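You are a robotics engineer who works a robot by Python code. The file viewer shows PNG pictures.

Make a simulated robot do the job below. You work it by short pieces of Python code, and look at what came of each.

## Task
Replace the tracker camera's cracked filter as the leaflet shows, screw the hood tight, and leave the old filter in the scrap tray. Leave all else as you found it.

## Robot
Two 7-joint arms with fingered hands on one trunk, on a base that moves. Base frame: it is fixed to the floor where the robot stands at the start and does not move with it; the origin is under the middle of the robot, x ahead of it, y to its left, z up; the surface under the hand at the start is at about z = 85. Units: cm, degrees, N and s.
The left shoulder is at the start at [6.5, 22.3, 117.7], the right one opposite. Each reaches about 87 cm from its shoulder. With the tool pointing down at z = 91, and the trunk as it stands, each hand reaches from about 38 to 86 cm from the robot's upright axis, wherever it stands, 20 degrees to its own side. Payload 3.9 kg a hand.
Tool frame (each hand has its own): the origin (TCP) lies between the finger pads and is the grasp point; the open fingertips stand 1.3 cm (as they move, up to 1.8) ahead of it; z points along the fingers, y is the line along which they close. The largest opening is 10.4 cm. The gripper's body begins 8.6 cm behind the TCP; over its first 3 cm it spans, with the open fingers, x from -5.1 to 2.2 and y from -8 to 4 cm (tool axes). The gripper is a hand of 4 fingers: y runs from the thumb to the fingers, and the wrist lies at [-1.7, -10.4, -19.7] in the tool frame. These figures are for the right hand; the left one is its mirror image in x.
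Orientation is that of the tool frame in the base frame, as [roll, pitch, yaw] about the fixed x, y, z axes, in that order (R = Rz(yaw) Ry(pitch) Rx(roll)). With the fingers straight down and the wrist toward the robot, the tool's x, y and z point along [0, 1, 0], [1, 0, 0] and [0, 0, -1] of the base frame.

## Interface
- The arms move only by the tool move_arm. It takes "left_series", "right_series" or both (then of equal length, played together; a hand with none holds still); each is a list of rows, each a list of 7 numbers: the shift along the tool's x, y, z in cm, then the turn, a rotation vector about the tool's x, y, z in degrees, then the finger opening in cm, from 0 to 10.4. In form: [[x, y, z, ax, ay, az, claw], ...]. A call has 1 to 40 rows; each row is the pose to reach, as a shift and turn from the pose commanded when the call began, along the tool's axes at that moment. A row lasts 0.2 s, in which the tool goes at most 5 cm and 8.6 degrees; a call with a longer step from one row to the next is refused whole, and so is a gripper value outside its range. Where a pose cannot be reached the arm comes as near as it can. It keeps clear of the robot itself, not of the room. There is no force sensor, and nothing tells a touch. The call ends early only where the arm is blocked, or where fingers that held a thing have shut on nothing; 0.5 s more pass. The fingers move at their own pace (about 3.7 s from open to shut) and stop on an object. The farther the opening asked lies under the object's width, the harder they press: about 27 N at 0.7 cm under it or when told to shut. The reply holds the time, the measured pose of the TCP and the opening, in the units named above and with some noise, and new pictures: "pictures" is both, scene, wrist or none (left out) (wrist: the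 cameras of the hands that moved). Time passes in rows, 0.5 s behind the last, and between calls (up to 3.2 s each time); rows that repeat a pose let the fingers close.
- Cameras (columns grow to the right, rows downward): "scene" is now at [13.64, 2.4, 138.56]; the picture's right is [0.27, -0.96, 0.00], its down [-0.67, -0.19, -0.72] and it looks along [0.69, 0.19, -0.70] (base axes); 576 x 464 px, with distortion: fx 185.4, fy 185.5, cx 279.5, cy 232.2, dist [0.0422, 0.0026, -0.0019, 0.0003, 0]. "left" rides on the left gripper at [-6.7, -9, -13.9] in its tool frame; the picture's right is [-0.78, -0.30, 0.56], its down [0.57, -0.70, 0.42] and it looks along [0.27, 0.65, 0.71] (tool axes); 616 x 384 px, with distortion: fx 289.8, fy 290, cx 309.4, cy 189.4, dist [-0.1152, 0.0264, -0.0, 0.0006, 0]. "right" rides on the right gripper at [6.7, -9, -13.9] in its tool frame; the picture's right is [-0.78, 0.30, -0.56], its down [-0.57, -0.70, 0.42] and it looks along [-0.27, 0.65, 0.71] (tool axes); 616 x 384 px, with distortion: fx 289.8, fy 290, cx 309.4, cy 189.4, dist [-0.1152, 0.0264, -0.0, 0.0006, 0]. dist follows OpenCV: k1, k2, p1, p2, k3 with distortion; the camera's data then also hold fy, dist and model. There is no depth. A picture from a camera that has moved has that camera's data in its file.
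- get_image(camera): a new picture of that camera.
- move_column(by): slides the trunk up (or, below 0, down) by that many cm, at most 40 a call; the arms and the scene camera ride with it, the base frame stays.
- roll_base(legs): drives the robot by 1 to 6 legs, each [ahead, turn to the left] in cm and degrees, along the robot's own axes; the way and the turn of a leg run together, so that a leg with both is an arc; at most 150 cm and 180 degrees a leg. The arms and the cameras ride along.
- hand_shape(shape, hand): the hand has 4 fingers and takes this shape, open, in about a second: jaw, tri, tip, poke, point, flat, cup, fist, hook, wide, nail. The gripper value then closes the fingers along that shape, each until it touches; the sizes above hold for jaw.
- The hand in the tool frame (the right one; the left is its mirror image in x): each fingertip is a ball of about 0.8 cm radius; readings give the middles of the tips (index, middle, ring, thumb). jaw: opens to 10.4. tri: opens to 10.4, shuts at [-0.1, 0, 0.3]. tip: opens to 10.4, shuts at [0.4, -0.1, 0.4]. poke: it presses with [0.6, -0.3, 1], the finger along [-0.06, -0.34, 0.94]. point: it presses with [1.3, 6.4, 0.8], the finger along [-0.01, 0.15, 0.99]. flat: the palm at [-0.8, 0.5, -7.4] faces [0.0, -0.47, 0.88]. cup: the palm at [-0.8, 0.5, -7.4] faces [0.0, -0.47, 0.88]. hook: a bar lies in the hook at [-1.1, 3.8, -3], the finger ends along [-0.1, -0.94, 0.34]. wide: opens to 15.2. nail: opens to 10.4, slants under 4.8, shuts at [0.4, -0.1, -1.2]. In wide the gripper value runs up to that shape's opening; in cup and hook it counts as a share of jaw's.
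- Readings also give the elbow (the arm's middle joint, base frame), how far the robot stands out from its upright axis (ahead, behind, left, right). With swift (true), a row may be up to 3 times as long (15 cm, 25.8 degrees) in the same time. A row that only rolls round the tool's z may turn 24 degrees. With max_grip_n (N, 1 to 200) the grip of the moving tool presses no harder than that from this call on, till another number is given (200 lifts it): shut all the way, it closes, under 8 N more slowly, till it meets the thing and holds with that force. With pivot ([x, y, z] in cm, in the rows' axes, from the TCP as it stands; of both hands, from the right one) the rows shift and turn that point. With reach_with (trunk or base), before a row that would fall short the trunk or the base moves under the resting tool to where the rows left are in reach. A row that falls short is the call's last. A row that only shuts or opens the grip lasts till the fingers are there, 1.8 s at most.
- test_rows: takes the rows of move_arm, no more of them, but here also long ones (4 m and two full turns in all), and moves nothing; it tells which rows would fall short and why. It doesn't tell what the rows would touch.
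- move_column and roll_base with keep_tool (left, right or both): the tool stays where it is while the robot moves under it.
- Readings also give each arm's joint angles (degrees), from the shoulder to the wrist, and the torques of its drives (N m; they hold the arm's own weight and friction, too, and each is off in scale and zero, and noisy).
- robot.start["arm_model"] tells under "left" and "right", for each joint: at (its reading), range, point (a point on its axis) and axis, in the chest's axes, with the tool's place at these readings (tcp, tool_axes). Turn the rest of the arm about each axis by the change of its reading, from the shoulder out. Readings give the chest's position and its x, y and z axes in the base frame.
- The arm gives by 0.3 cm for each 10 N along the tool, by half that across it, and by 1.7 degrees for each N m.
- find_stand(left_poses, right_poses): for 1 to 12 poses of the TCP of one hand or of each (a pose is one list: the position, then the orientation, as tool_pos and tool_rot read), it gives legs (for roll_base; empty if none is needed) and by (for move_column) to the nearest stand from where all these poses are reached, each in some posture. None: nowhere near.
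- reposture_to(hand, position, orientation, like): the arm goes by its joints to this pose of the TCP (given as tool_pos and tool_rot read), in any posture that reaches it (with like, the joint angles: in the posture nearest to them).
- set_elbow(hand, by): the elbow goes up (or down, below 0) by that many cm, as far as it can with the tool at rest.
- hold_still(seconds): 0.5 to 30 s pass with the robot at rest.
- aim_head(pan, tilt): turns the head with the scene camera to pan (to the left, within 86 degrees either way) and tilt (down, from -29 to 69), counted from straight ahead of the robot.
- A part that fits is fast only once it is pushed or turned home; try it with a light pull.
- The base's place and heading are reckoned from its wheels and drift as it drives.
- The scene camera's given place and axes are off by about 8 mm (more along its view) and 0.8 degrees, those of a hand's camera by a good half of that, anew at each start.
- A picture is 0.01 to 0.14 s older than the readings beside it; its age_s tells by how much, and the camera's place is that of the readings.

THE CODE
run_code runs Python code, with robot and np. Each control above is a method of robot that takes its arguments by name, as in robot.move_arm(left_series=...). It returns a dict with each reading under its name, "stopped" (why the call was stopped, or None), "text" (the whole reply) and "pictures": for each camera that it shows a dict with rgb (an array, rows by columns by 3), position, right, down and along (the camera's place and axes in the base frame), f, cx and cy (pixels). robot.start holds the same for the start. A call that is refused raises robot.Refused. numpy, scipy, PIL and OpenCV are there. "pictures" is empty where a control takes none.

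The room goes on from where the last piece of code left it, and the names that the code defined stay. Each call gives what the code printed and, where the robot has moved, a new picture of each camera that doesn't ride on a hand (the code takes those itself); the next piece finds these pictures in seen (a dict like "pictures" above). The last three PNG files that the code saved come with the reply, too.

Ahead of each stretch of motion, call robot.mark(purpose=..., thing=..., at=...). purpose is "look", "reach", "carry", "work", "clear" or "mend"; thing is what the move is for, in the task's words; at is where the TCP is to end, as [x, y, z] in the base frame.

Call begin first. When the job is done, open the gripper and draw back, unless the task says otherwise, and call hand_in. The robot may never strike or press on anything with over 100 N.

Request:
begin()

```text
The code runs in /workdir/runs/start0.
t: 0.0
left_tool_pos: [40.5, 44.26, 109.27]
left_tool_rot: [180.0, 0.1, 90.0]
left_gripper_width: 10.38
left_shape: jaw
left_fingertips: [[-1.21, 5.91, 0.34], [1.11, 6.03, 0.39], [3.48, 6.05, -0.01], [-0.05, -6.03, 0.19]]
left_joint angles: [-13.2, 59.9, 45.6, 135.0, 73.5, -96.9, 18.8]
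left_joint torques: [5.46, 9.28, 3.96, 4.08, -0.61, 0.87, 0.24]
left_elbow: [4.19, 48.7, 105.35]
right_tool_pos: [59.13, 0.7, 111.77]
right_tool_rot: [180.0, 0.0, 90.0]
right_gripper_width: 10.36
right_shape: jaw
right_fingertips: [[1.09, 5.88, 0.25], [-1.09, 6.04, 0.34], [-3.53, 5.92, 0.1], [-0.05, -6.0, 0.14]]
right_joint angles: [56.5, -12.8, -13.1, 94.0, -11.5, -114.8, 27.7]
right_joint torques: [21.58, -1.41, 0.35, 7.78, -0.5, 0.56, 0.08]
right_elbow: [31.15, -11.08, 103.42]
trunk travel left (down, up): [-62.9, 31.1]
robot x, y, heading: [0.03, 0.09, 0.1]
stands out: [66.9, 23.5, 55.6, 30.2]
chest position: [0.02, 0.07, 117.7]
chest axes: [[1.0, 0.0, -0.0001], [0.0, 1.0, -0.0002], [0.0001, 0.0002, 1.0]]
head pan, tilt: [15.4, 44.2]
at 0 s; pictures: scene
```

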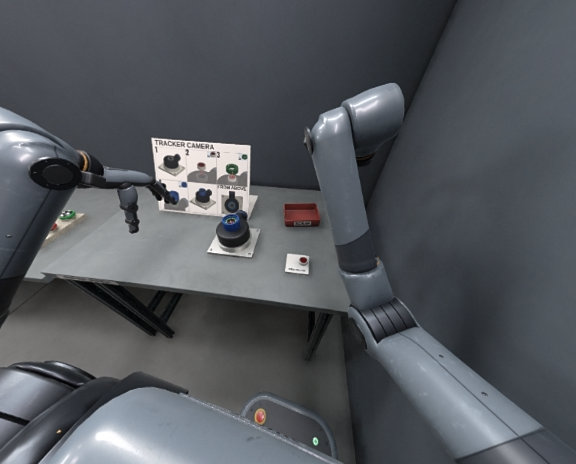

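```python
from PIL import Image
import cv2, json
print(robot.start.keys())
print(robot.start['arm_model'])
def save(p,name,scale=2,crop=None):
    im=Image.fromarray(p['rgb'])
    if crop: im=im.crop(crop)
    im=im.resize((int(im.width*scale),int(im.height*scale)),Image.LANCZOS)
    im.save(name)
r=robot.get_image(camera='scene'); print(r['text']); S0=r['pictures']['scene']
print({k:v for k,v in S0.items() if k!='rgb'})
save(S0,'s.png',6,(140,125,330,285))
r=robot.get_image(camera='left'); L0=r['pictures']['left']; save(L0,'l.png')
r=robot.get_image(camera='right'); R0=r['pictures']['right']; save(R0,'r.png')
print({k:v for k,v in L0.items() if k!='rgb'})
print({k:v for k,v in R0.items() if k!='rgb'})
```

```text
dict_keys(['stopped', 'text', 't', 'left_tool_pos', 'left_tool_rot', 'left_gripper_width', 'left_shape', 'left_fingertips', 'left_joint angles', 'left_joint torques', 'left_elbow', 'right_tool_pos', 'right_tool_rot', 'right_gripper_width', 'right_shape', 'right_fingertips', 'right_joint angles', 'right_joint torques', 'right_elbow', 'trunk travel left (down, up)', 'robot x, y, heading', 'stands out', 'chest position', 'chest axes', 'head pan, tilt', 'pictures', 'arm_model'])
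{'left': {'at': [-13.2, 59.95, 45.55, 135.02, 73.47, -96.88, 18.77], 'range': [[-66.0, 170.0], [-23.0, 147.0], [-147.0, 147.0], [2.0, 144.0], [-164.0, 164.0], [-115.0, 115.0], [-172.0, 172.0]], 'point': [[6.98, 15.33, 0.01], [6.51, 22.27, 0.06], [5.06, 29.73, -4.12], [4.03, 48.35, -12.53], [12.75, 47.54, -5.37], [30.06, 45.96, 11.15], [33.37, 45.96, 6.76]], 'axis': [[0.0, -0.9553, -0.2957], [0.9736, 0.0675, -0.2179], [0.1675, -0.8599, 0.4821], [0.5866, -0.3061, -0.7498], [-0.6786, 0.3195, -0.6614], [-0.2568, -0.9468, -0.1939], [-0.6018, -0.0003, 0.7986]], 'slides': [False, False, False, False, False, False, False], 'tcp': [40.5, 44.29, -8.51], 'tool_axes': [[-0.0002, 1.0, 0.0003], [1.0, 0.0002, 0.0], [0.0, 0.0003, -1.0]]}, 'right': {'at': [56.52, -12.81, -13.13, 94.05, -11.52, -114.79, 27.67], 'range': [[-66.0, 170.0], [-23.0, 147.0], [-147.0, 147.0], [2.0, 144.0], [-164.0, 164.0], [-115.0, 115.0], [-172.0, 172.0]], 'point': [[6.98, -15.38, 0.01], [8.7, -22.06, 0.88], [14.96, -19.13, -4.36], [30.9, -10.99, -14.26], [37.4, -5.3, -6.96], [48.73, -0.99, 13.73], [52.03, -0.99, 9.33]], 'axis': [[0.0, -0.9554, 0.2953], [-0.5515, -0.2463, -0.797], [0.7224, 0.3367, -0.6039], [0.5314, -0.8291, 0.1735], [0.3902, 0.4214, 0.8186], [0.3706, -0.8858, 0.2794], [0.6016, -0.0002, -0.7988]], 'slides': [False, False, False, False, False, False, False], 'tcp': [59.17, 0.69, -5.93], 'tool_axes': [[0.0003, 1.0, 0.0], [1.0, -0.0003, -0.0003], [-0.0003, 0.0, -1.0]]}}
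taken
{'position': array([ 13.64,   2.4 , 138.56]), 'right': array([ 2.658e-01, -9.640e-01,  1.000e-04]), 'down': array([-0.6718, -0.1853, -0.7172]), 'along': array([ 0.6914,  0.1905, -0.6969]), 'f': 185.4, 'cx': 279.5, 'cy': 232.2, 'fy': 185.5, 'dist': array([ 0.0422,  0.0026, -0.0019,  0.0003,  0.    ]), 'model': 'radial', 'age_s': 0.029}
{'position': array([ 31.5 ,  37.62, 123.02]), 'right': array([-0.2979, -0.7748, -0.5576]), 'down': array([-0.7005,  0.5743, -0.4238]), 'along': array([ 0.6485,  0.2644, -0.7138]), 'f': 289.8, 'cx': 309.4, 'cy': 189.4, 'fy': 290.0, 'dist': array([-0.1152,  0.0264, -0.    ,  0.0006,  0.    ]), 'model': 'radial', 'age_s': 0.019}
{'position': array([ 50.14,   7.52, 125.57]), 'right': array([ 0.2969, -0.7756,  0.557 ]), 'down': array([-0.7003, -0.5734, -0.4251]), 'along': array([ 0.6491, -0.2639, -0.7135]), 'f': 289.8, 'cx': 309.4, 'cy': 189.4, 'fy': 290.0, 'dist': array([-0.1152,  0.0264, -0.    ,  0.0006,  0.    ]), 'model': 'radial', 'age_s': 0.035}
at 0 s; pictures: s.png, l.png, r.png
```

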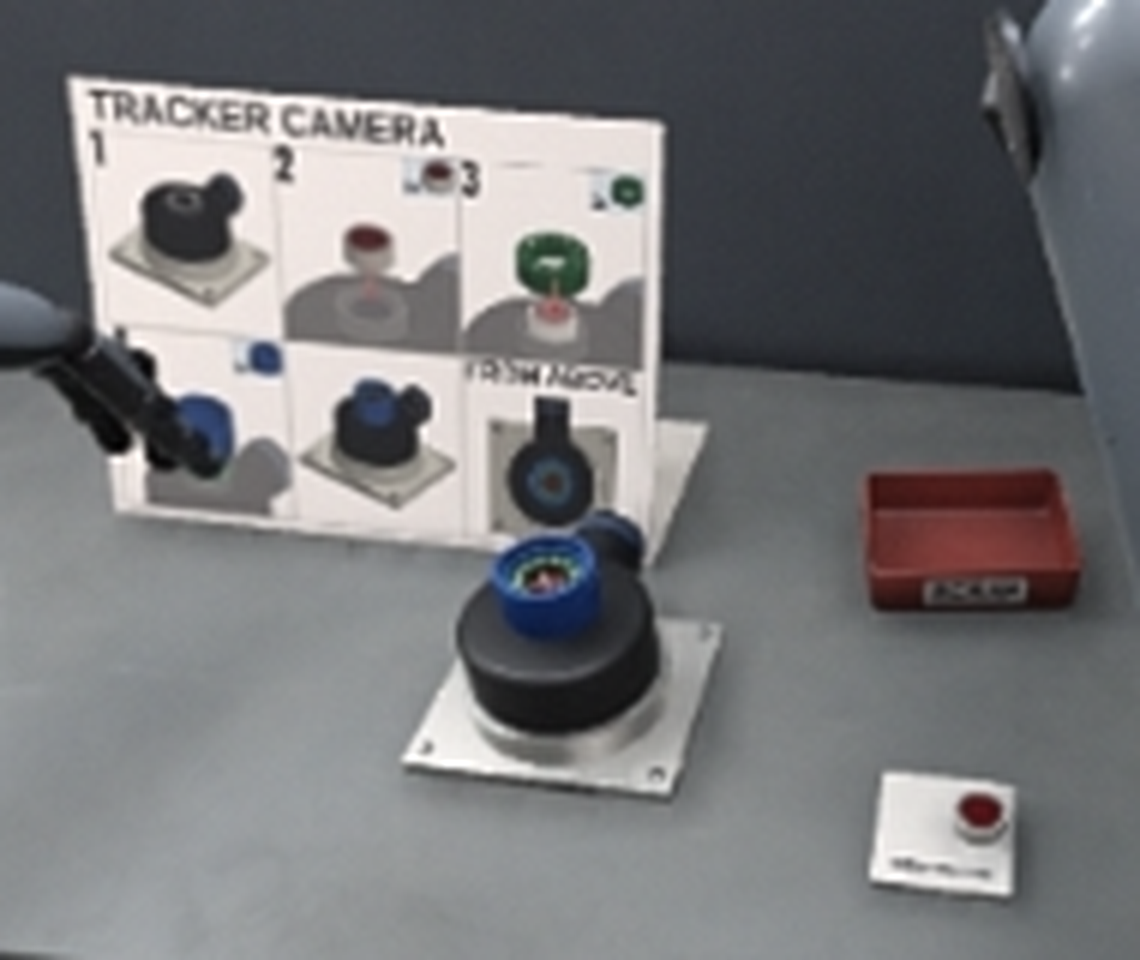

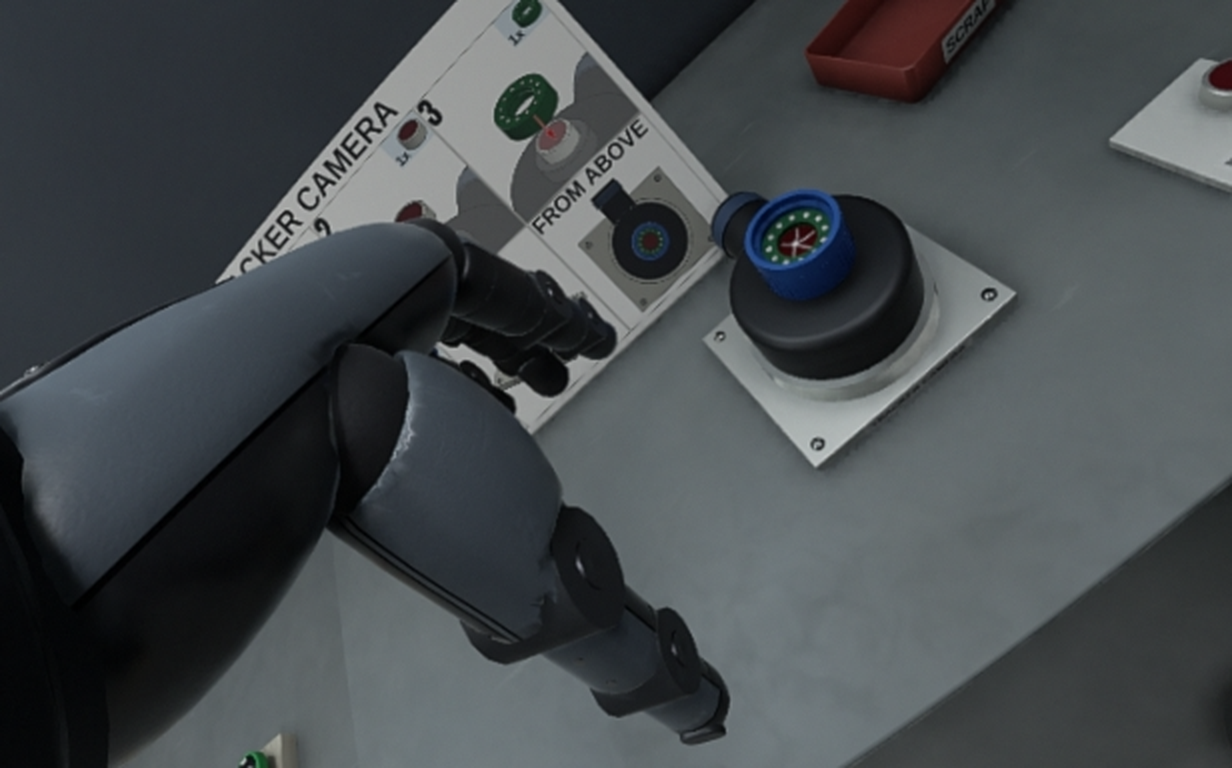

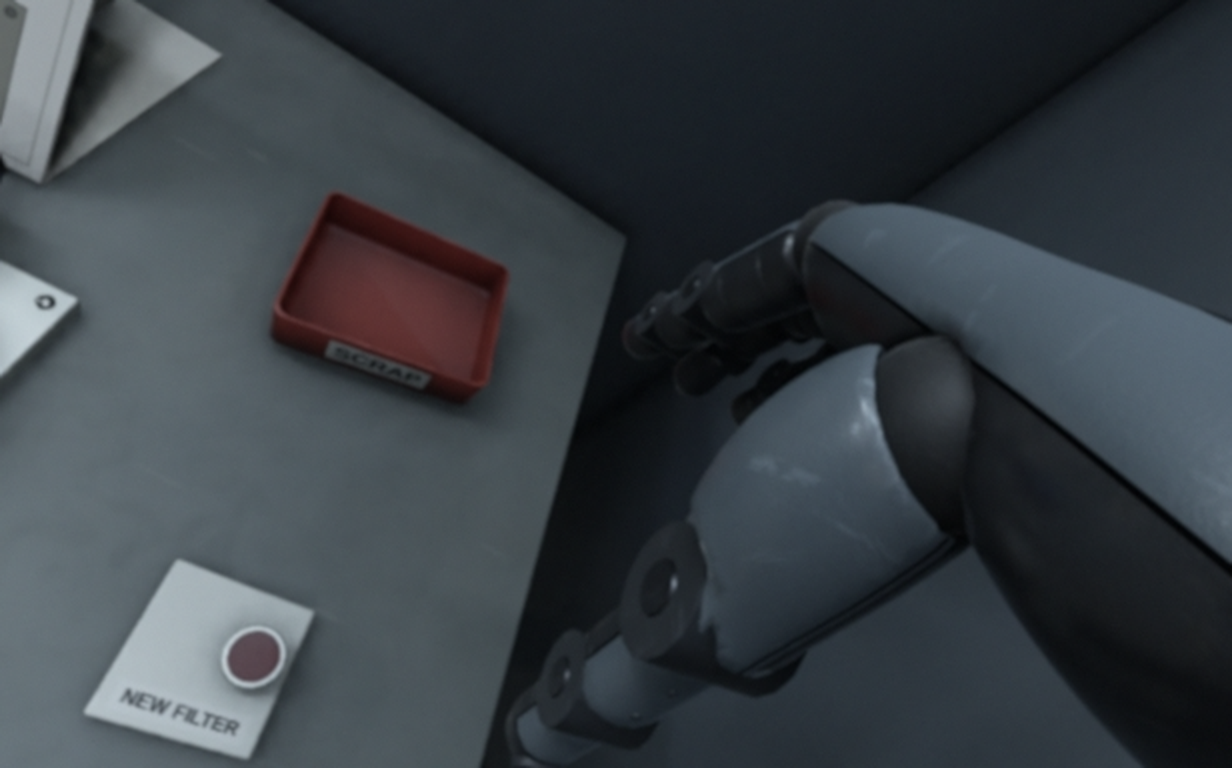

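```python
from scipy.spatial.transform import Rotation as Rot
def grab(cam,n=6):
    ps=[robot.get_image(camera=cam)['pictures'][cam] for _ in range(n)]
    p=dict(ps[-1]); p['rgb']=np.clip(np.mean([q['rgb'].astype(float) for q in ps],0),0,255).astype(np.uint8)
    for k in ['position','right','down','along']:
        p[k]=np.mean([q[k] for q in ps],0)
    return p
def K(p): return np.array([[p['f'],0,p['cx']],[0,p['fy'],p['cy']],[0,0,1.]])
def Rc(p): return np.array([p['right'],p['down'],p['along']]).T
def ray(p,uv):
    q=cv2.undistortPointsIter(np.array([[uv]],float),K(p),np.array(p['dist']),None,None,(3,100,1e-10))[0,0]
    d=Rc(p)@np.array([q[0],q[1],1.]); return np.array(p['position']),d/np.linalg.norm(d)
def onz(p,uv,z):
    o,d=ray(p,uv); return o+d*(z-o[2])/d[2]
def proj(p,X):
    X=np.atleast_2d(np.array(X,float)); c=(X-p['position'])@Rc(p)
    uv,_=cv2.projectPoints(c,np.zeros(3),np.zeros(3),K(p),np.array(p['dist'])); return uv[:,0]
def tri(obs):
    A=np.zeros((3,3));b=np.zeros(3);rs=[ray(p,uv) for p,uv in obs]
    for o,d in rs:
        M=np.eye(3)-np.outer(d,d);A+=M;b+=M@o
    X=np.linalg.solve(A,b)
    return X,[round(float(np.linalg.norm(np.cross(X-o,d))),2) for o,d in rs]
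def zoom(p,name,crop,scale=6,gamma=1.0,grid=10,pts=None,curves=None):
    x0,y0,x1,y1=crop
    a=p['rgb'][y0:y1,x0:x1]
    a=(255*(a/255.)**gamma).astype(np.uint8)
    a=cv2.resize(a,None,fx=scale,fy=scale,interpolation=cv2.INTER_CUBIC).copy()
    f=lambda u,v:(int(round((u-x0+.5)*scale)),int(round((v-y0+.5)*scale)))
    if grid:
        for u in range((x0//grid+1)*grid,x1,grid):
            X=f(u,0)[0]; cv2.line(a,(X,0),(X,8),(255,255,0),1); cv2.putText(a,str(u),(X-12,20),0,0.4,(255,255,0),1)
        for v in range((y0//grid+1)*grid,y1,grid):
            Y=f(0,v)[1]; cv2.line(a,(0,Y),(8,Y),(255,255,0),1); cv2.putText(a,str(v),(10,Y+4),0,0.4,(255,255,0),1)
    if pts is not None:
        for u,v in pts: cv2.circle(a,f(u,v),2,(255,0,255),-1)
    if curves is not None:
        for c in curves:
            for u,v in c: cv2.circle(a,f(u,v),1,(255,128,0),-1)
    Image.fromarray(a).save(name)
np.set_printoptions(precision=2,suppress=True)
S0=grab('scene');L0=grab('left');R0=grab('right')
zoom(S0,'s.png',(145,130,265,225),10)
zoom(L0,'l.png',(340,80,520,245),7,0.7)
zoom(L0,'l2.png',(170,0,380,180),6,0.7)
```

```text
at 0 s; pictures: s.png, l.png, l2.png
```

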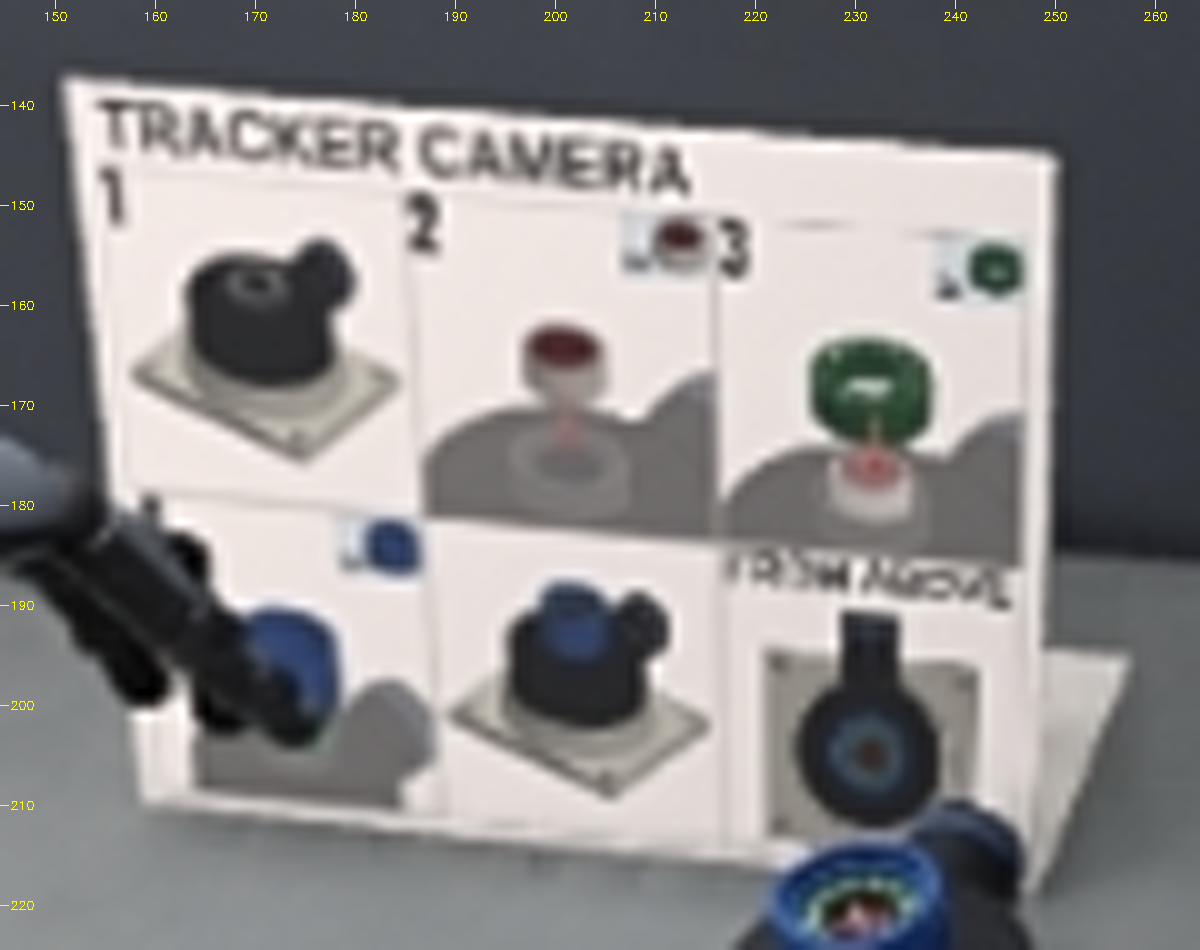

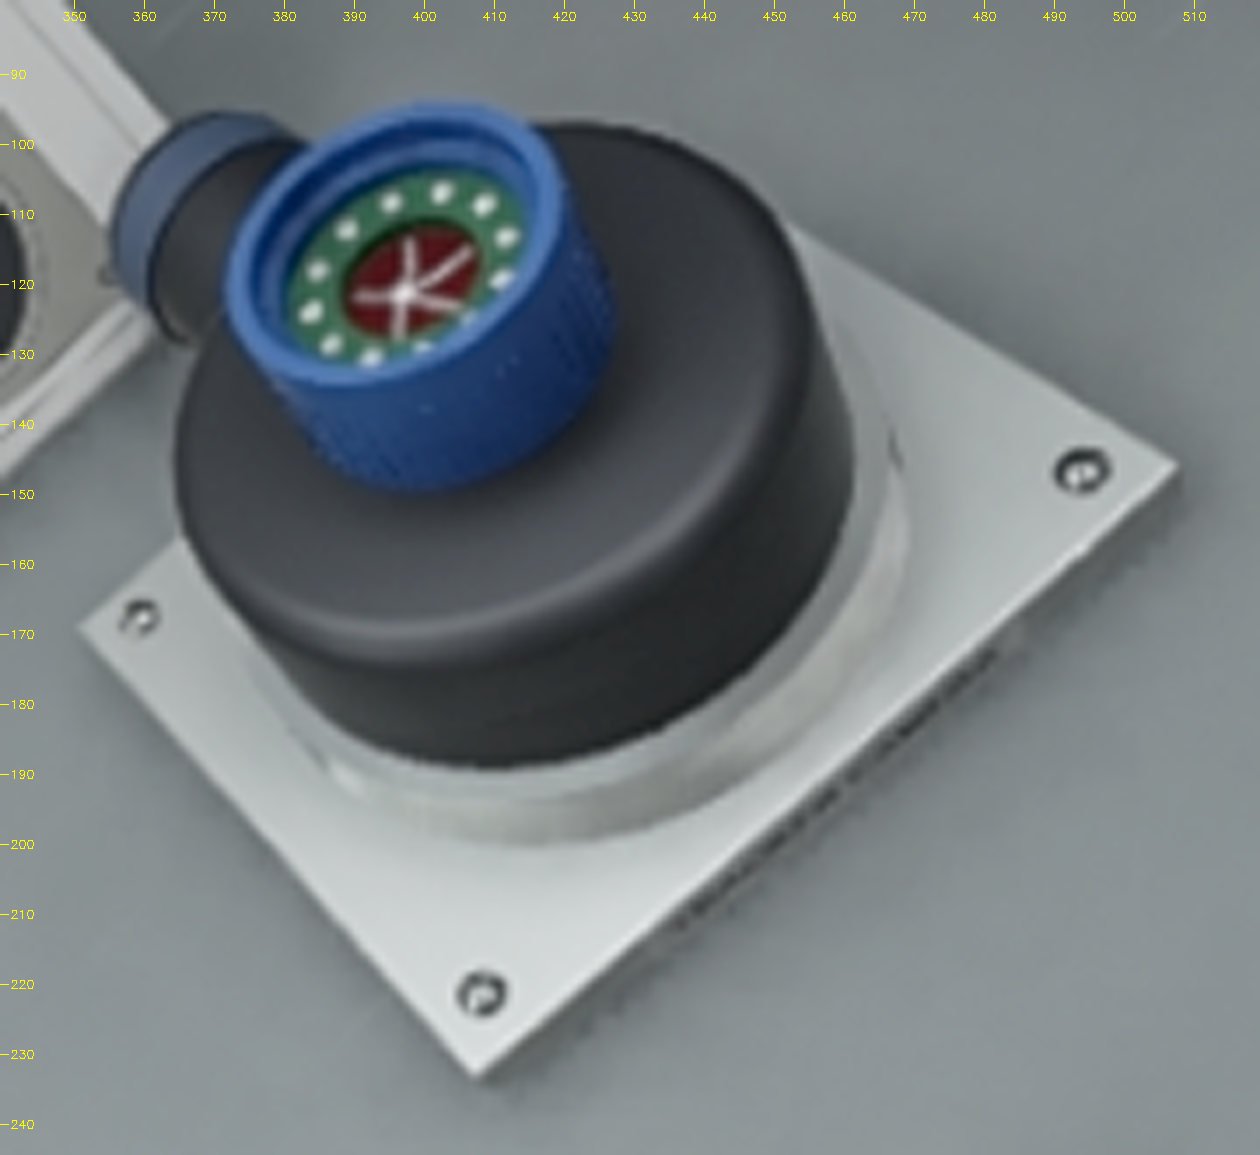

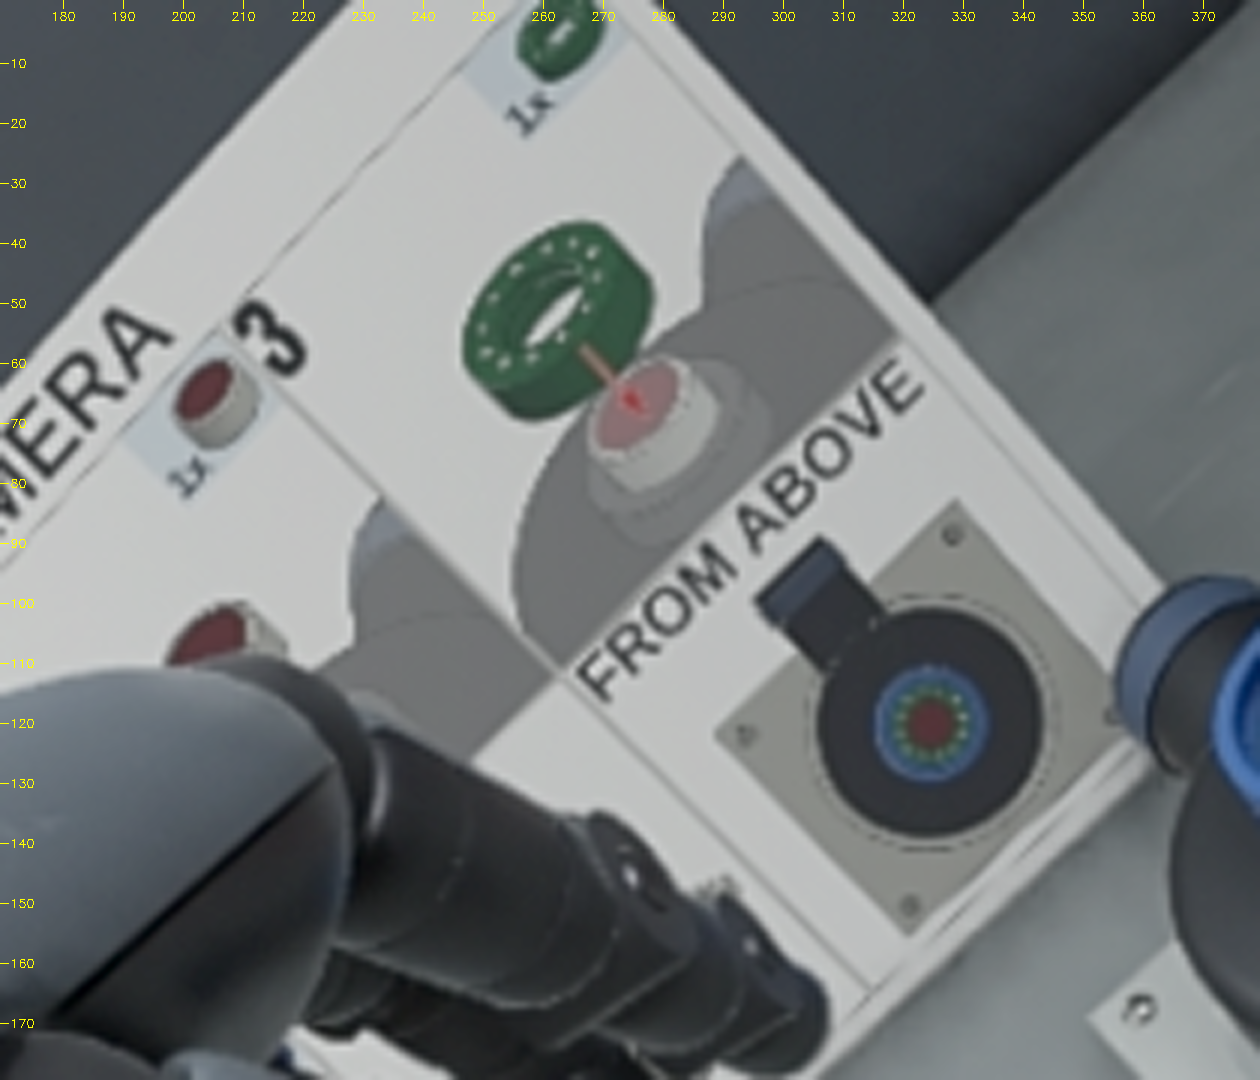

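```python
zoom(S0,'s.png',(200,195,325,280),10)
zoom(R0,'r.png',(0,70,270,384),4,0.7,grid=20)
zoom(S0,'s2.png',(0,160,140,310),7)
```

```text
at 0 s; pictures: s.png, r.png, s2.png
```

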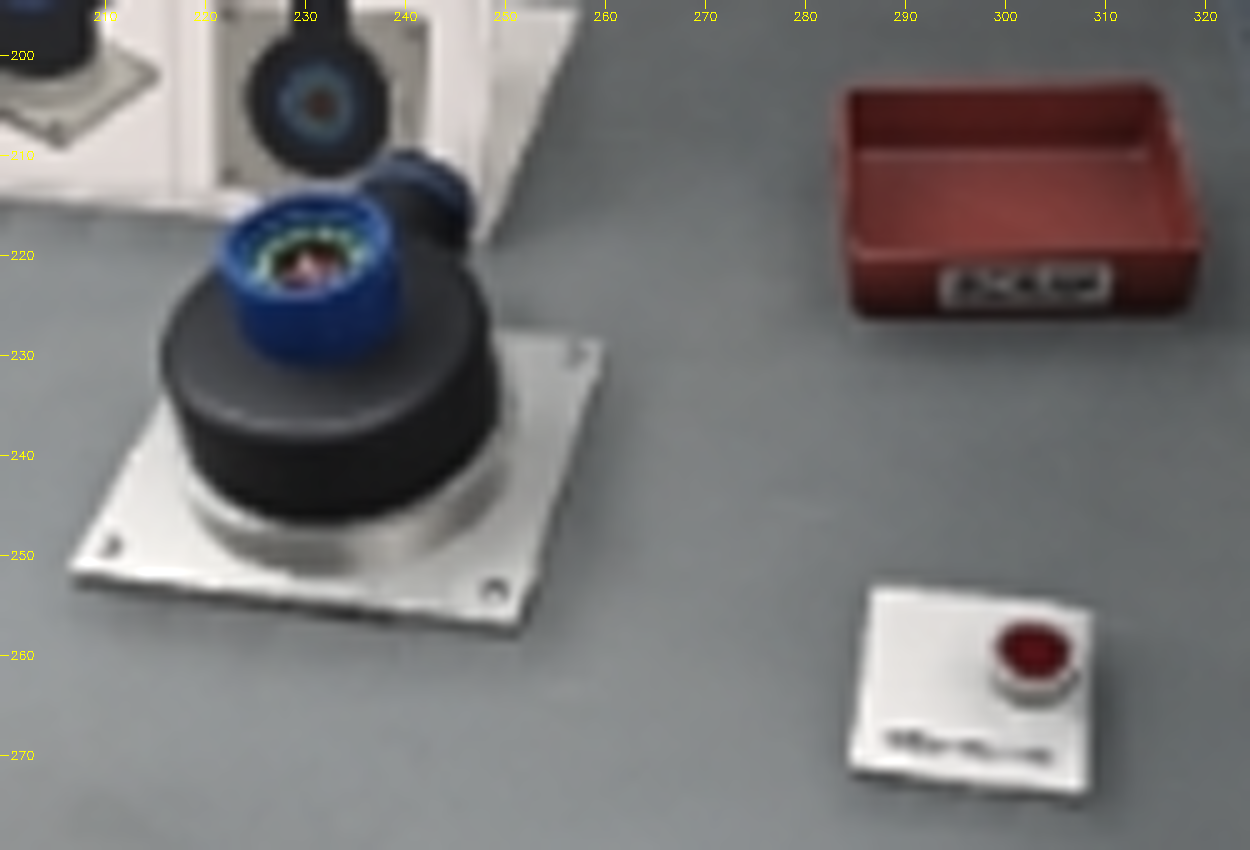

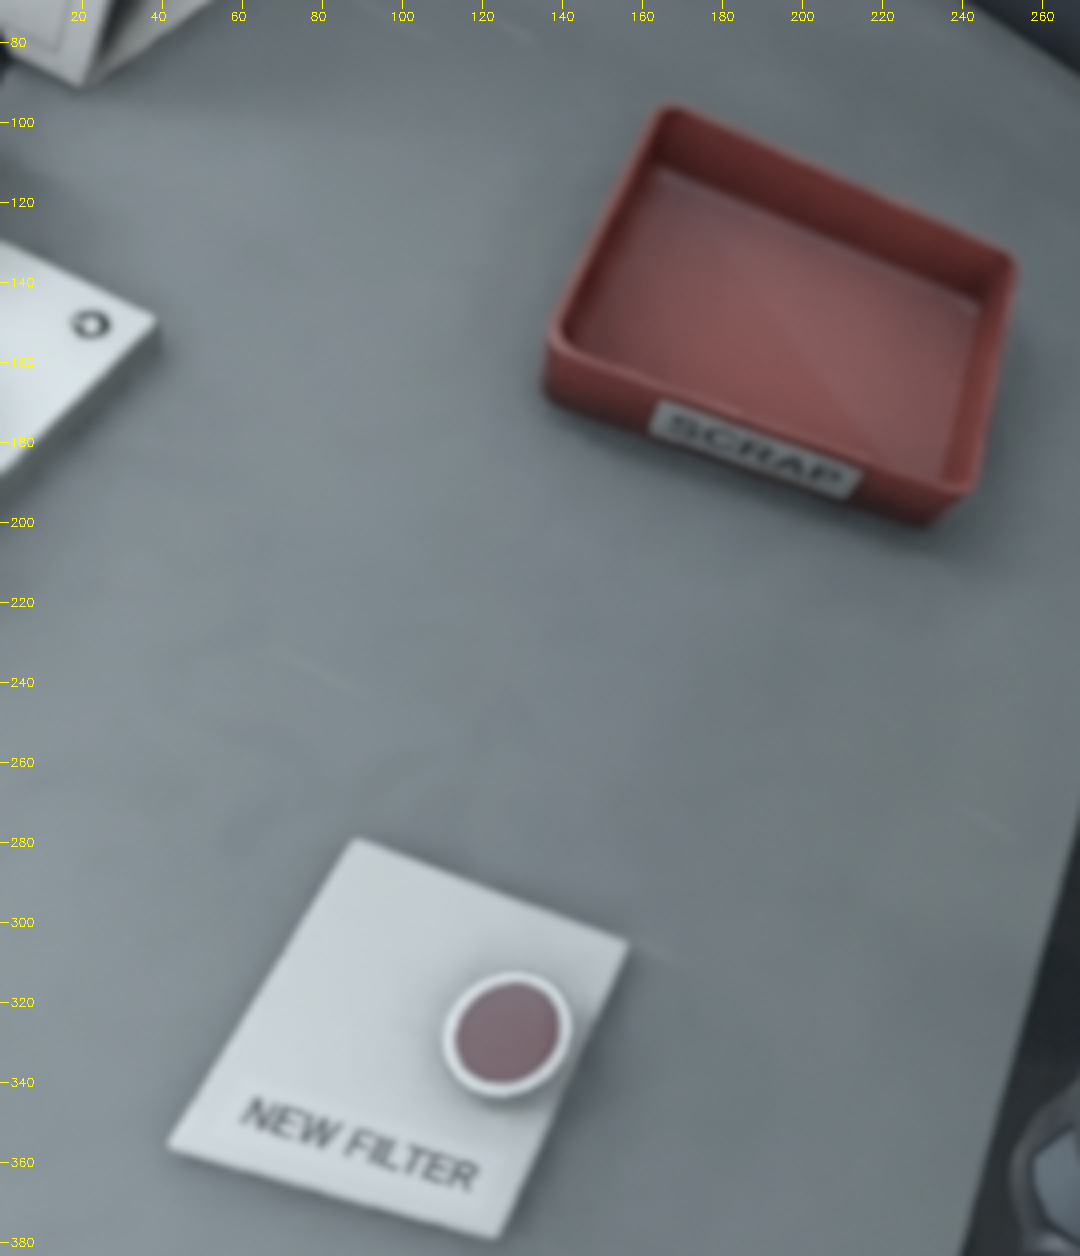

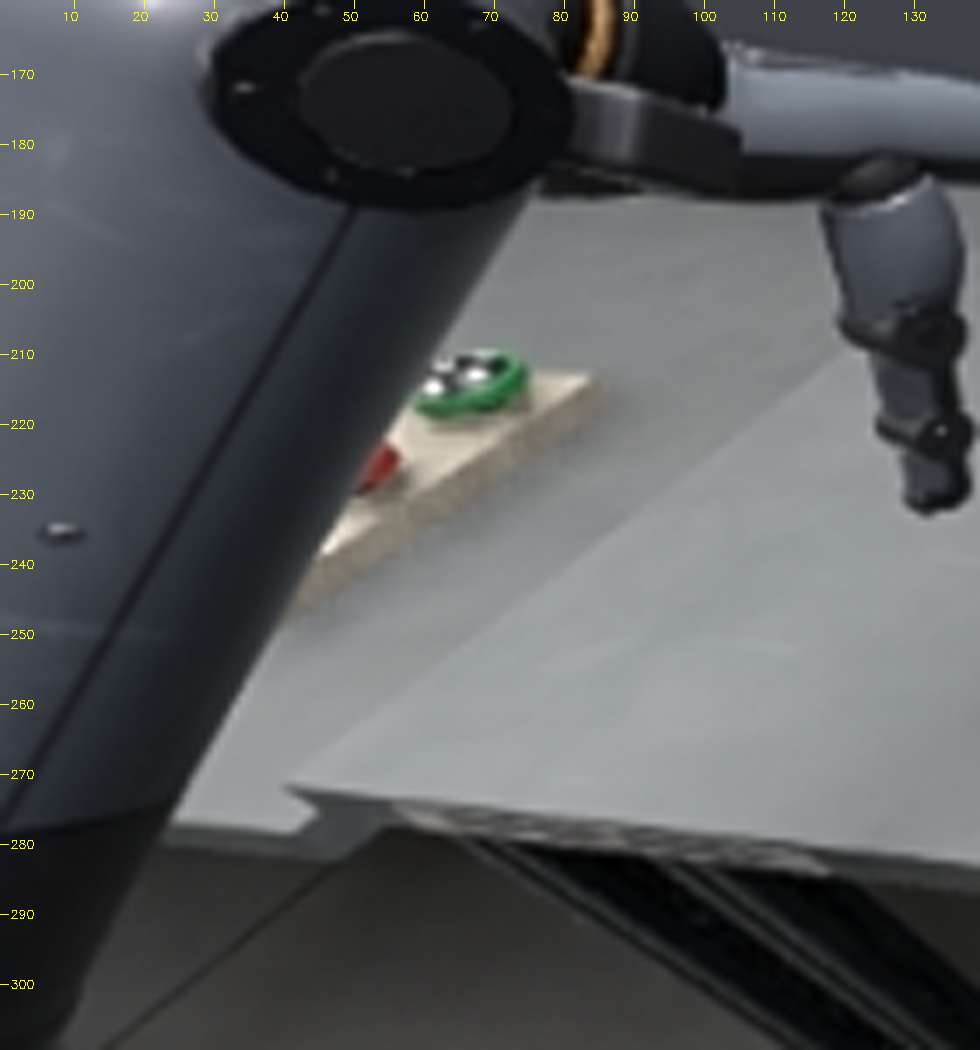

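```python
zoom(L0,'l.png',(390,0,616,120),5,0.7)
print('screw near-left',tri([(S0,(210.3,249)),(L0,(408.3,221.3))]))
print('screw near-right',tri([(S0,(249,253.6)),(L0,(494,146.7))]))
print('screw far-right',tri([(S0,(256.7,230)),(R0,(22.2,150.7))]))
print('crack',tri([(S0,(230,221.3)),(L0,(397.5,121.2))]))
print('hoodtop',tri([(S0,(230,219)),(L0,(395.7,114.2))]))
print('card fl',tri([(S0,(286.6,253.2)),(R0,(88.3,278.3)),(L0,(554,71))]))
print('card fr',tri([(S0,(309,255.2)),(R0,(157,305)),(L0,(601,29))]))
print('card nl',tri([(S0,(284.4,271.2)),(R0,(40.7,356))]))
print('card nr',tri([(S0,(308.3,273.6)),(R0,(124.3,379.5))]))
print('filter',tri([(S0,(303,259.5)),(R0,(126.2,327.7))]))
for uv in [(408.3,221.3),(494,146.7),(359.3,167.7)]: print(onz(L0,uv,85.8))
print(onz(R0,(22.2,150.7),85.8))
for uv in [(210.3,249),(249,253.6),(256.7,230)]: print(onz(S0,uv,85.8))
print('tray',tri([(S0,(284,203.2)),(R0,(165,94.5))]),tri([(S0,(315.7,202.8)),(R0,(254,134))]),tri([(S0,(284,220)),(R0,(136,156))]),tri([(S0,(319.7,219.5)),(R0,(242.5,192.5))]))
print('leaflet',tri([(S0,(248,219)),(R0,(20,91))]), onz(S0,(158.5,210),85))
print('table', [onz(S0,uv,85) for uv in [(41,272),(200,291),(345,312)]], [onz(R0,uv,85) for uv in [(313,118),(240,383)]])
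```

```text
screw near-left (array([50.69, 39.92, 84.8 ]), [0.44, 0.44])
screw near-right (array([52.43, 24.84, 85.15]), [0.23, 0.23])
screw far-right (array([62.02, 25.83, 89.25]), [1.05, 1.05])
crack (array([58.32, 33.46, 94.08]), [0.09, 0.09])
hoodtop (array([58.35, 33.22, 95.25]), [0.06, 0.06])
card fl (array([55.56, 12.29, 86.31]), [0.98, 0.85, 0.25])
card fr (array([56.72,  4.27, 86.25]), [0.94, 0.85, 0.22])
card nl (array([47.34, 10.93, 87.34]), [0.9, 0.9])
card nr (array([48.48,  3.16, 87.14]), [0.77, 0.77])
filter (array([52.72,  5.82, 88.35]), [0.85, 0.85])
[49.73 39.97 85.8 ]
[51.83 25.14 85.8 ]
[62.57 41.8  85.8 ]
[63.48 28.87 85.8 ]
[50.49 39.22 85.8 ]
[52.23 24.57 85.8 ]
[64.73 26.25 85.8 ]
tray (array([78.09, 19.23, 92.21]), [1.24, 1.24]) (array([88.38,  6.28, 86.96]), [1.06, 1.06]) (array([69.11, 16.69, 90.27]), [0.93, 0.93]) (array([76.31,  2.71, 87.19]), [0.76, 0.76])
leaflet (array([67.56, 31.68, 89.25]), [1.13, 1.13]) [65.99 74.89 85.  ]
table [array([28.51, 85.94, 85.  ]), array([34.98, 33.84, 85.  ]), array([40.26, -9.62, 85.  ])] [array([105.91,  -1.35,  85.  ]), array([52.87, -9.06, 85.  ])]
at 0 s; pictures: l.png
```

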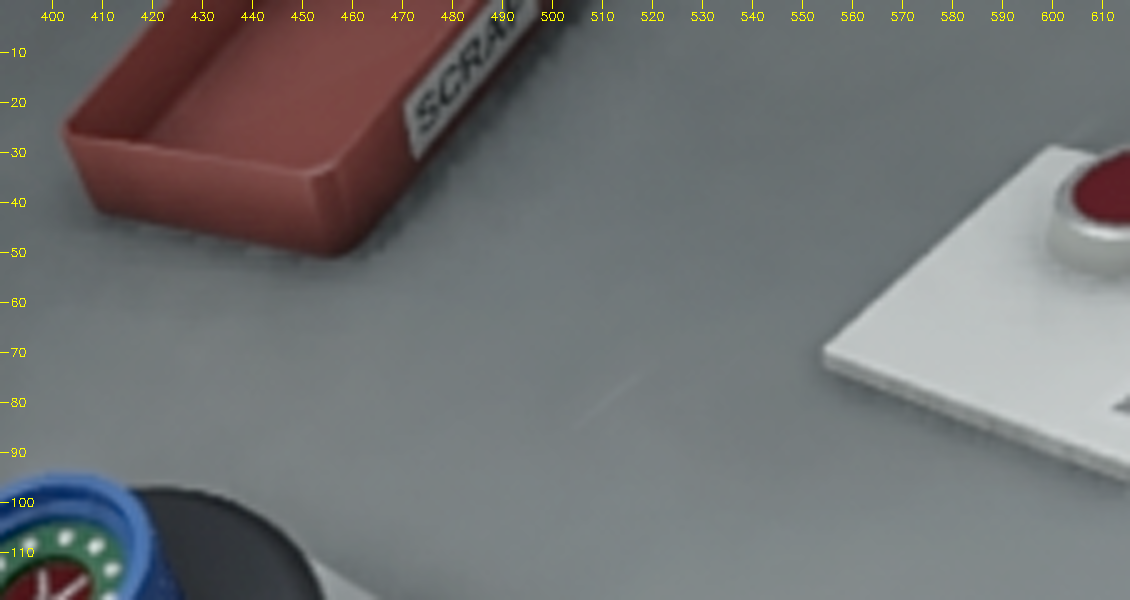

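```python
from scipy.optimize import least_squares
AM=robot.start['arm_model']
def fk(h,q,full=False):
    m=AM[h];R=np.eye(3);t=np.zeros(3);pts=[]
    for i in range(7):
        a=np.array(m['axis'][i]);p=np.array(m['point'][i])
        pts.append(R@p+t)
        Ri=Rot.from_rotvec(a*np.radians(q[i]-m['at'][i])).as_matrix()
        t=t+R@(p-Ri@p);R=R@Ri
    P=R@np.array(m['tcp'])+t;Rt=R@np.array(m['tool_axes']).T
    return (P,Rt,pts) if full else (P,Rt)
def Rh(hd): return Rot.from_euler('xyz',[180,0,90+hd],degrees=True).as_matrix()
def ik(h,P,R,q0,chest=np.array([0,0,117.7]),cyaw=0):
    C=Rot.from_euler('z',cyaw,degrees=True).as_matrix()
    P=C.T@(np.array(P)-chest);R=C.T@R
    rg=np.array(AM[h]['range']);q0=np.clip(q0,rg[:,0]+1.1,rg[:,1]-1.1)
    def f(q):
        p,r=fk(h,q); return np.r_[p-P,20*Rot.from_matrix(r@R.T).as_rotvec(),0.001*(q-q0)]
    s=least_squares(f,q0,bounds=(rg[:,0]+1,rg[:,1]-1));return s.x,np.linalg.norm(s.fun[:6])
ST=robot.start
def pose(h,r=None):
    r=r or ST
    return np.array(r[h+'_tool_pos']),Rot.from_euler('xyz',r[h+'_tool_rot'],degrees=True).as_matrix()
CMD={'left':(np.array([40.5,44.28,109.25]),Rh(0)),'right':(np.array([59.15,0.7,111.77]),Rh(0))}
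def row(h,P,R,w,ref=None):
    P0,R0_=ref or CMD[h]
    return [*map(float,R0_.T@(np.array(P)-P0)),*map(float,np.degrees(Rot.from_matrix(R0_.T@R).as_rotvec())),float(w)]
H=np.array([57.5,33.3,94.5])
for h in ['left','right']:
  for sg in [1,-1]:
    q=np.array(AM[h]['at'])
    for hd in range(0,sg*200,sg*15):
        q,e=ik(h,H,Rh(hd),q); print(h,hd,q.round(0),round(e,2))
        if e>3: break
print(robot.find_stand(right_poses=[[57.5,33.3,94,180,0,135],[57.5,33.3,102,180,0,135],[53,6,86,180,0,120],[80,10,88,180,0,110]]))
```

```text
left 0 [ 14.  47.  -6. 117.  38. -83.  27.] 0.0
left 15 [ 15.  45.  -9. 117.  27. -89.  42.] 0.0
left 30 [ 18.  42. -13. 115.  18. -97.  55.] 0.0
left 45 [  22.   38.  -16.  112.   10. -105.   67.] 0.0
left 60 [  26.   35.  -18.  107.    5. -114.   77.] 0.0
left 75 [  30.    7.   -0.   95.  -31. -114.   65.] 0.0
left 90 [  37.   -3.   10.   86.  -48. -114.   71.] 0.0
left 105 [  45.  -10.   23.   77.  -61. -114.   80.] 0.0
left 120 [  55.  -15.   39.   68.  -73. -114.   92.] 0.0
left 135 [  67.  -16.   59.   60.  -84. -114.  105.] 0.0
left 150 [  78.  -13.   81.   52.  -95. -114.  121.] 0.0
left 165 [  87.   -7.  103.   45. -106. -114.  139.] 0.0
left 180 [  93.    1.  122.   39. -115. -114.  157.] 0.0
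left 195 [  96.    6.  131.   38. -115. -114.  171.] 0.34
left 0 [ 14.  47.  -6. 117.  38. -83.  27.] 0.0
left -15 [ 14.  49.  -2. 114.  50. -80.  10.] 0.0
left -30 [ 16.  50.  -0. 110.  61. -80.  -7.] 0.0
left -45 [ 19.  50.   1. 104.  72. -84. -24.] 0.0
left -60 [ 24.  50.  -0.  97.  80. -90. -40.] 0.0
left -75 [ 30.  50.  -2.  90.  86. -97. -54.] 0.0
left -90 [  36.   49.   -6.   82.   89. -105.  -68.] 0.0
left -105 [  42.   47.  -10.   74.   90. -112.  -81.] 0.0
left -120 [  50.   52.  -24.   68.   99. -114.  -95.] 0.0
left -135 [  61.   55.  -44.   62.  108. -114. -111.] 0.0
left -150 [  71.   56.  -63.   59.  115. -114. -127.] 0.0
left -165 [  79.   55.  -78.   59.  118. -114. -142.] 0.0
left -180 [  83.   54.  -86.   62.  116. -114. -154.] 0.0
left -195 [  84.   55.  -88.   68.  110. -114. -165.] 0.0
right 0 [105. -22. -98.  35.  77. -64.  87.] 1.32
right 15 [104. -22. -98.  32.  80. -57.  71.] 0.02
right 30 [103. -14. -96.  43.  80. -49.  59.] 0.0
right 45 [101. -11. -92.  44.  84. -44.  39.] 0.0
right 60 [ 98. -13. -83.  37.  92. -45.  10.] 0.0
right 75 [ 96. -20. -63.  21.  91. -51. -21.] 0.61
right 90 [ 94. -19. -55.  21.  91. -56. -40.] 2.05
right 105 [ 93. -19. -49.  21.  91. -61. -56.] 3.73
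right 0 [105. -22. -98.  35.  77. -64.  87.] 1.32
right -15 [106. -22. -98.  37.  76. -70. 101.] 2.93
right -30 [106. -22. -97.  37.  78. -76. 114.] 4.69
{'stopped': None, 'text': 'legs: [[0.0, 26.6], [16.77, 0.0], [0.0, -26.6]]\nby: 0.0', 'legs': [[0.0, 26.6], [16.77, 0.0], [0.0, -26.6]], 'by': 0.0, 'pictures': {}}
at 0 s; pictures: scene
```

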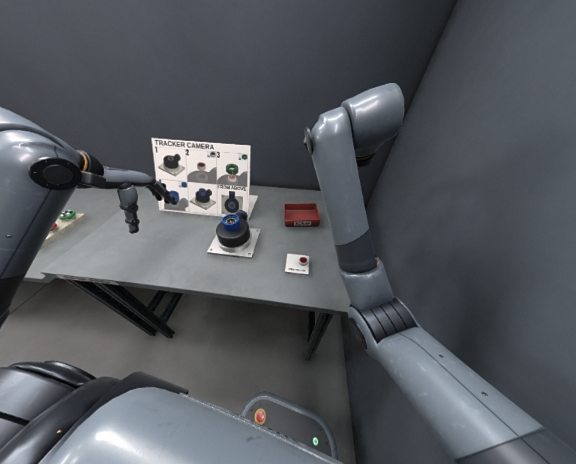

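```python
o,d1=ray(L0,(170,65));o,d2=ray(L0,(227,0));n=np.cross(d1,d2)
for uv in [(151,137.5),(250,145)]:
    o2,d=ray(S0,uv);print('top',o2+d*np.dot(o-o2,n)/np.dot(d,n))
o,d1=ray(L0,(278,0));o,d2=ray(L0,(363,97));n=np.cross(d1,d2)
for uv in [(248,219),(250,145)]:
    o2,d=ray(S0,uv);print('right edge',o2+d*np.dot(o-o2,n)/np.dot(d,n))
print(onz(S0,(248,219),85),onz(R0,(20,91),85),onz(L0,(360,127),85),onz(L0,(266,217),85))
for h,P,hd in [('right',[57.5,33.3,94],45),('right',[57.5,33.3,94],30),('left',[53,6,86.5],-30),('left',[80,10,88],-15),('left',[57.5,33.3,94.5],-110),('left',[57.5,33.3,94.5],60),('left',[57.5,33.3,94.5],75)]:
    print(h,P,hd,robot.test_rows(**{h+'_series':[row(h,P,Rh(hd),8)]})['text'])
for cz in [117.7,125,130,135]:
  for sg in [1,-1]:
    q=np.array(AM['left']['at'])
    for hd in range(0,sg*130,sg*30):
        q,e=ik('left',H,Rh(hd),q,np.array([0,0,cz])); print(cz,hd,q.round(0),round(e,2),fk('left',q,True)[2][3]+[0,0,cz])
```

```text
top [ 79.07  74.44 111.97]
top [ 80.06  31.98 113.41]
right edge [72.95 33.78 83.35]
right edge [ 89.02  35.97 110.01]
[71.18 32.84 85.  ] [70.21 36.02 85.  ] [71.  37.8 85. ] [67.02 62.33 85.  ]
right [57.5, 33.3, 94] 45 right hand would fall short: row 1 (row 1: the arm would meet the robot's body; short by 0.8 cm and 1.0 degrees; no clear posture reaches the last pose from here; it does with the base 10.0 cm ahead and 0.0 to the left; it does with the tool turned by [11.0, -11.0, 0.0] degrees about the base axes; with reach_with the robot looks for a place from which the rows are in reach)
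right fingertips at the last pose, as now bent (base frame): [[60.9, 38.3, 93.6], [62.6, 36.8, 93.5], [64.2, 35.0, 93.9], [53.3, 29.1, 93.8]]
right [57.5, 33.3, 94] 30 right hand would fall short: row 1 (row 1: the arm would meet the robot's body; short by 1.8 cm and 1.0 degrees; no clear posture reaches the last pose from here; it does with the base 10.0 cm ahead and 0.0 to the left; it does with the tool turned by [14.0, -4.0, 0.0] degrees about the base axes; with reach_with the robot looks for a place from which the rows are in reach)
right fingertips at the last pose, as now bent (base frame): [[62.0, 37.3, 93.6], [63.3, 35.4, 93.5], [64.4, 33.2, 93.9], [52.3, 30.3, 93.8]]
left [53, 6, 86.5] -30 every row is in reach
left fingertips at the last pose, as now bent (base frame): [[57.5, 2.0, 86.1], [58.8, 4.0, 86.0], [60.0, 6.1, 86.4], [47.8, 9.0, 86.3]]
left [80, 10, 88] -15 every row is in reach
left fingertips at the last pose, as now bent (base frame): [[85.4, 7.4, 87.6], [86.1, 9.6, 87.5], [86.7, 11.9, 87.9], [74.2, 11.6, 87.8]]
left [57.5, 33.3, 94.5] -110 every row is in reach
left fingertips at the last pose, as now bent (base frame): [[54.4, 28.2, 94.1], [56.5, 27.3, 94.0], [58.8, 26.5, 94.4], [59.6, 39.0, 94.3]]
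left [57.5, 33.3, 94.5] 60 every row is in reach
left fingertips at the last pose, as now bent (base frame): [[61.5, 37.8, 94.1], [59.6, 39.1, 94.0], [57.5, 40.3, 94.4], [54.5, 28.1, 94.3]]
left [57.5, 33.3, 94.5] 75 every row is in reach
left fingertips at the last pose, as now bent (base frame): [[60.2, 38.7, 94.1], [58.0, 39.4, 94.0], [55.7, 40.0, 94.4], [56.0, 27.5, 94.3]]
117.7 0 [ 14.  47.  -6. 117.  38. -83.  27.] 0.0 [16.27 42.96 99.35]
117.7 30 [ 18.  42. -12. 115.  17. -97.  55.] 0.0 [18.66 40.3  97.87]
117.7 60 [  26.   34.  -17.  107.    4. -114.   77.] 0.0 [22.59 36.56 97.34]
117.7 90 [  37.   -3.   10.   86.  -48. -114.   71.] 0.0 [26.87 18.83 96.06]
117.7 120 [  55.  -15.   39.   68.  -73. -114.   92.] 0.0 [ 30.93  12.79 102.3 ]
117.7 0 [ 14.  47.  -6. 117.  38. -83.  27.] 0.0 [16.27 42.96 99.35]
117.7 -30 [ 16.  49.   0. 110.  61. -81.  -8.] 0.0 [ 17.1   43.43 100.3 ]
117.7 -60 [ 24.  48.   1.  97.  78. -91. -40.] 0.0 [ 20.66  42.81 101.86]
117.7 -90 [  36.   47.   -4.   82.   87. -106.  -68.] 0.0 [ 25.35  41.22 104.4 ]
117.7 -120 [  50.   52.  -24.   68.   99. -114.  -95.] 0.0 [ 29.14  40.76 109.95]
125 0 [  8.  41.  -8. 112.  30. -75.  23.] 0.0 [ 14.14  40.8  103.7 ]
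125 30 [ 12.  33. -13. 110.   8. -88.  51.] 0.0 [ 16.02  37.23 101.66]
125 60 [  19.   25.  -16.  101.   -7. -104.   74.] 0.0 [ 19.73  33.2  101.05]
125 90 [  28.    8.   -4.   85.  -28. -114.   87.] 0.0 [ 23.93  24.55 101.07]
125 120 [  45.  -10.   26.   65.  -57. -114.  101.] 0.0 [ 28.84  15.79 105.88]
125 0 [  8.  41.  -8. 112.  30. -75.  23.] 0.0 [ 14.14  40.8  103.7 ]
125 -30 [ 11.  45.  -3. 106.  56. -73. -12.] 0.0 [ 15.28  42.14 105.36]
125 -60 [ 20.  45.  -2.  94.  75. -84. -46.] 0.0 [ 19.2   41.92 107.09]
125 -90 [  32.   44.   -7.   78.   84. -100.  -75.] 0.0 [ 24.32  40.52 109.66]
125 -120 [  44.   42.  -16.   63.   84. -114. -102.] 0.0 [ 29.09  37.98 112.68]
130 0 [  6.  37. -10. 107.  26. -69.  21.] 0.0 [ 13.04  39.03 106.99]
130 30 [  9.  27. -13. 105.   2. -81.  49.] 0.0 [ 14.53  34.81 104.82]
130 60 [ 16.  19. -14.  96. -13. -96.  73.] 0.0 [ 18.07  30.68 104.33]
130 90 [  25.   12.  -11.   82.  -20. -110.   95.] 0.0 [ 22.56  26.74 105.53]
130 120 [  39.   -4.   14.   62.  -43. -114.  110.] 0.0 [ 27.57  18.78 108.97]
130 0 [  6.  37. -10. 107.  26. -69.  21.] 0.0 [ 13.04  39.03 106.99]
130 -30 [  9.  42.  -6. 102.  53. -68. -15.] 0.0 [ 14.5   41.04 109.03]
130 -60 [ 18.  43.  -5.  90.  73. -80. -50.] 0.0 [ 18.68  41.05 110.89]
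130 -90 [ 31.  42. -10.  73.  81. -96. -80.] 0.0 [ 24.13  39.68 113.54]
130 -120 [  44.   39.  -19.   57.   81. -109. -108.] 0.0 [ 29.28  36.87 116.72]
135 0 [  5.  32. -10. 101.  22. -63.  18.] 0.0 [ 12.35  37.1  110.55]
135 30 [  7.  22. -11.  98.  -4. -74.  47.] 0.0 [ 13.47  32.28 108.45]
135 60 [ 13.  14. -12.  89. -19. -88.  73.] 0.0 [ 16.89  28.17 108.21]
135 90 [  23.    8.   -8.   75.  -26. -102.   96.] 0.0 [ 21.62  24.65 109.72]
135 120 [  35.    4.    0.   58.  -25. -113.  121.] 0.0 [ 26.76  22.24 113.03]
135 0 [  5.  32. -10. 101.  22. -63.  18.] 0.0 [ 12.35  37.1  110.55]
135 -30 [  8.  38.  -8.  96.  51. -63. -19.] 0.0 [ 14.14  39.75 112.84]
135 -60 [ 18.  40.  -7.  84.  71. -76. -55.] 0.0 [ 18.62  39.92 114.82]
135 -90 [ 31.  39. -12.  66.  79. -92. -85.] 0.0 [ 24.47  38.45 117.66]
135 -120 [  46.   36.  -22.   46.   78. -104. -115.] 0.0 [ 30.24  34.98 121.31]
at 0 s; pictures: scene
```

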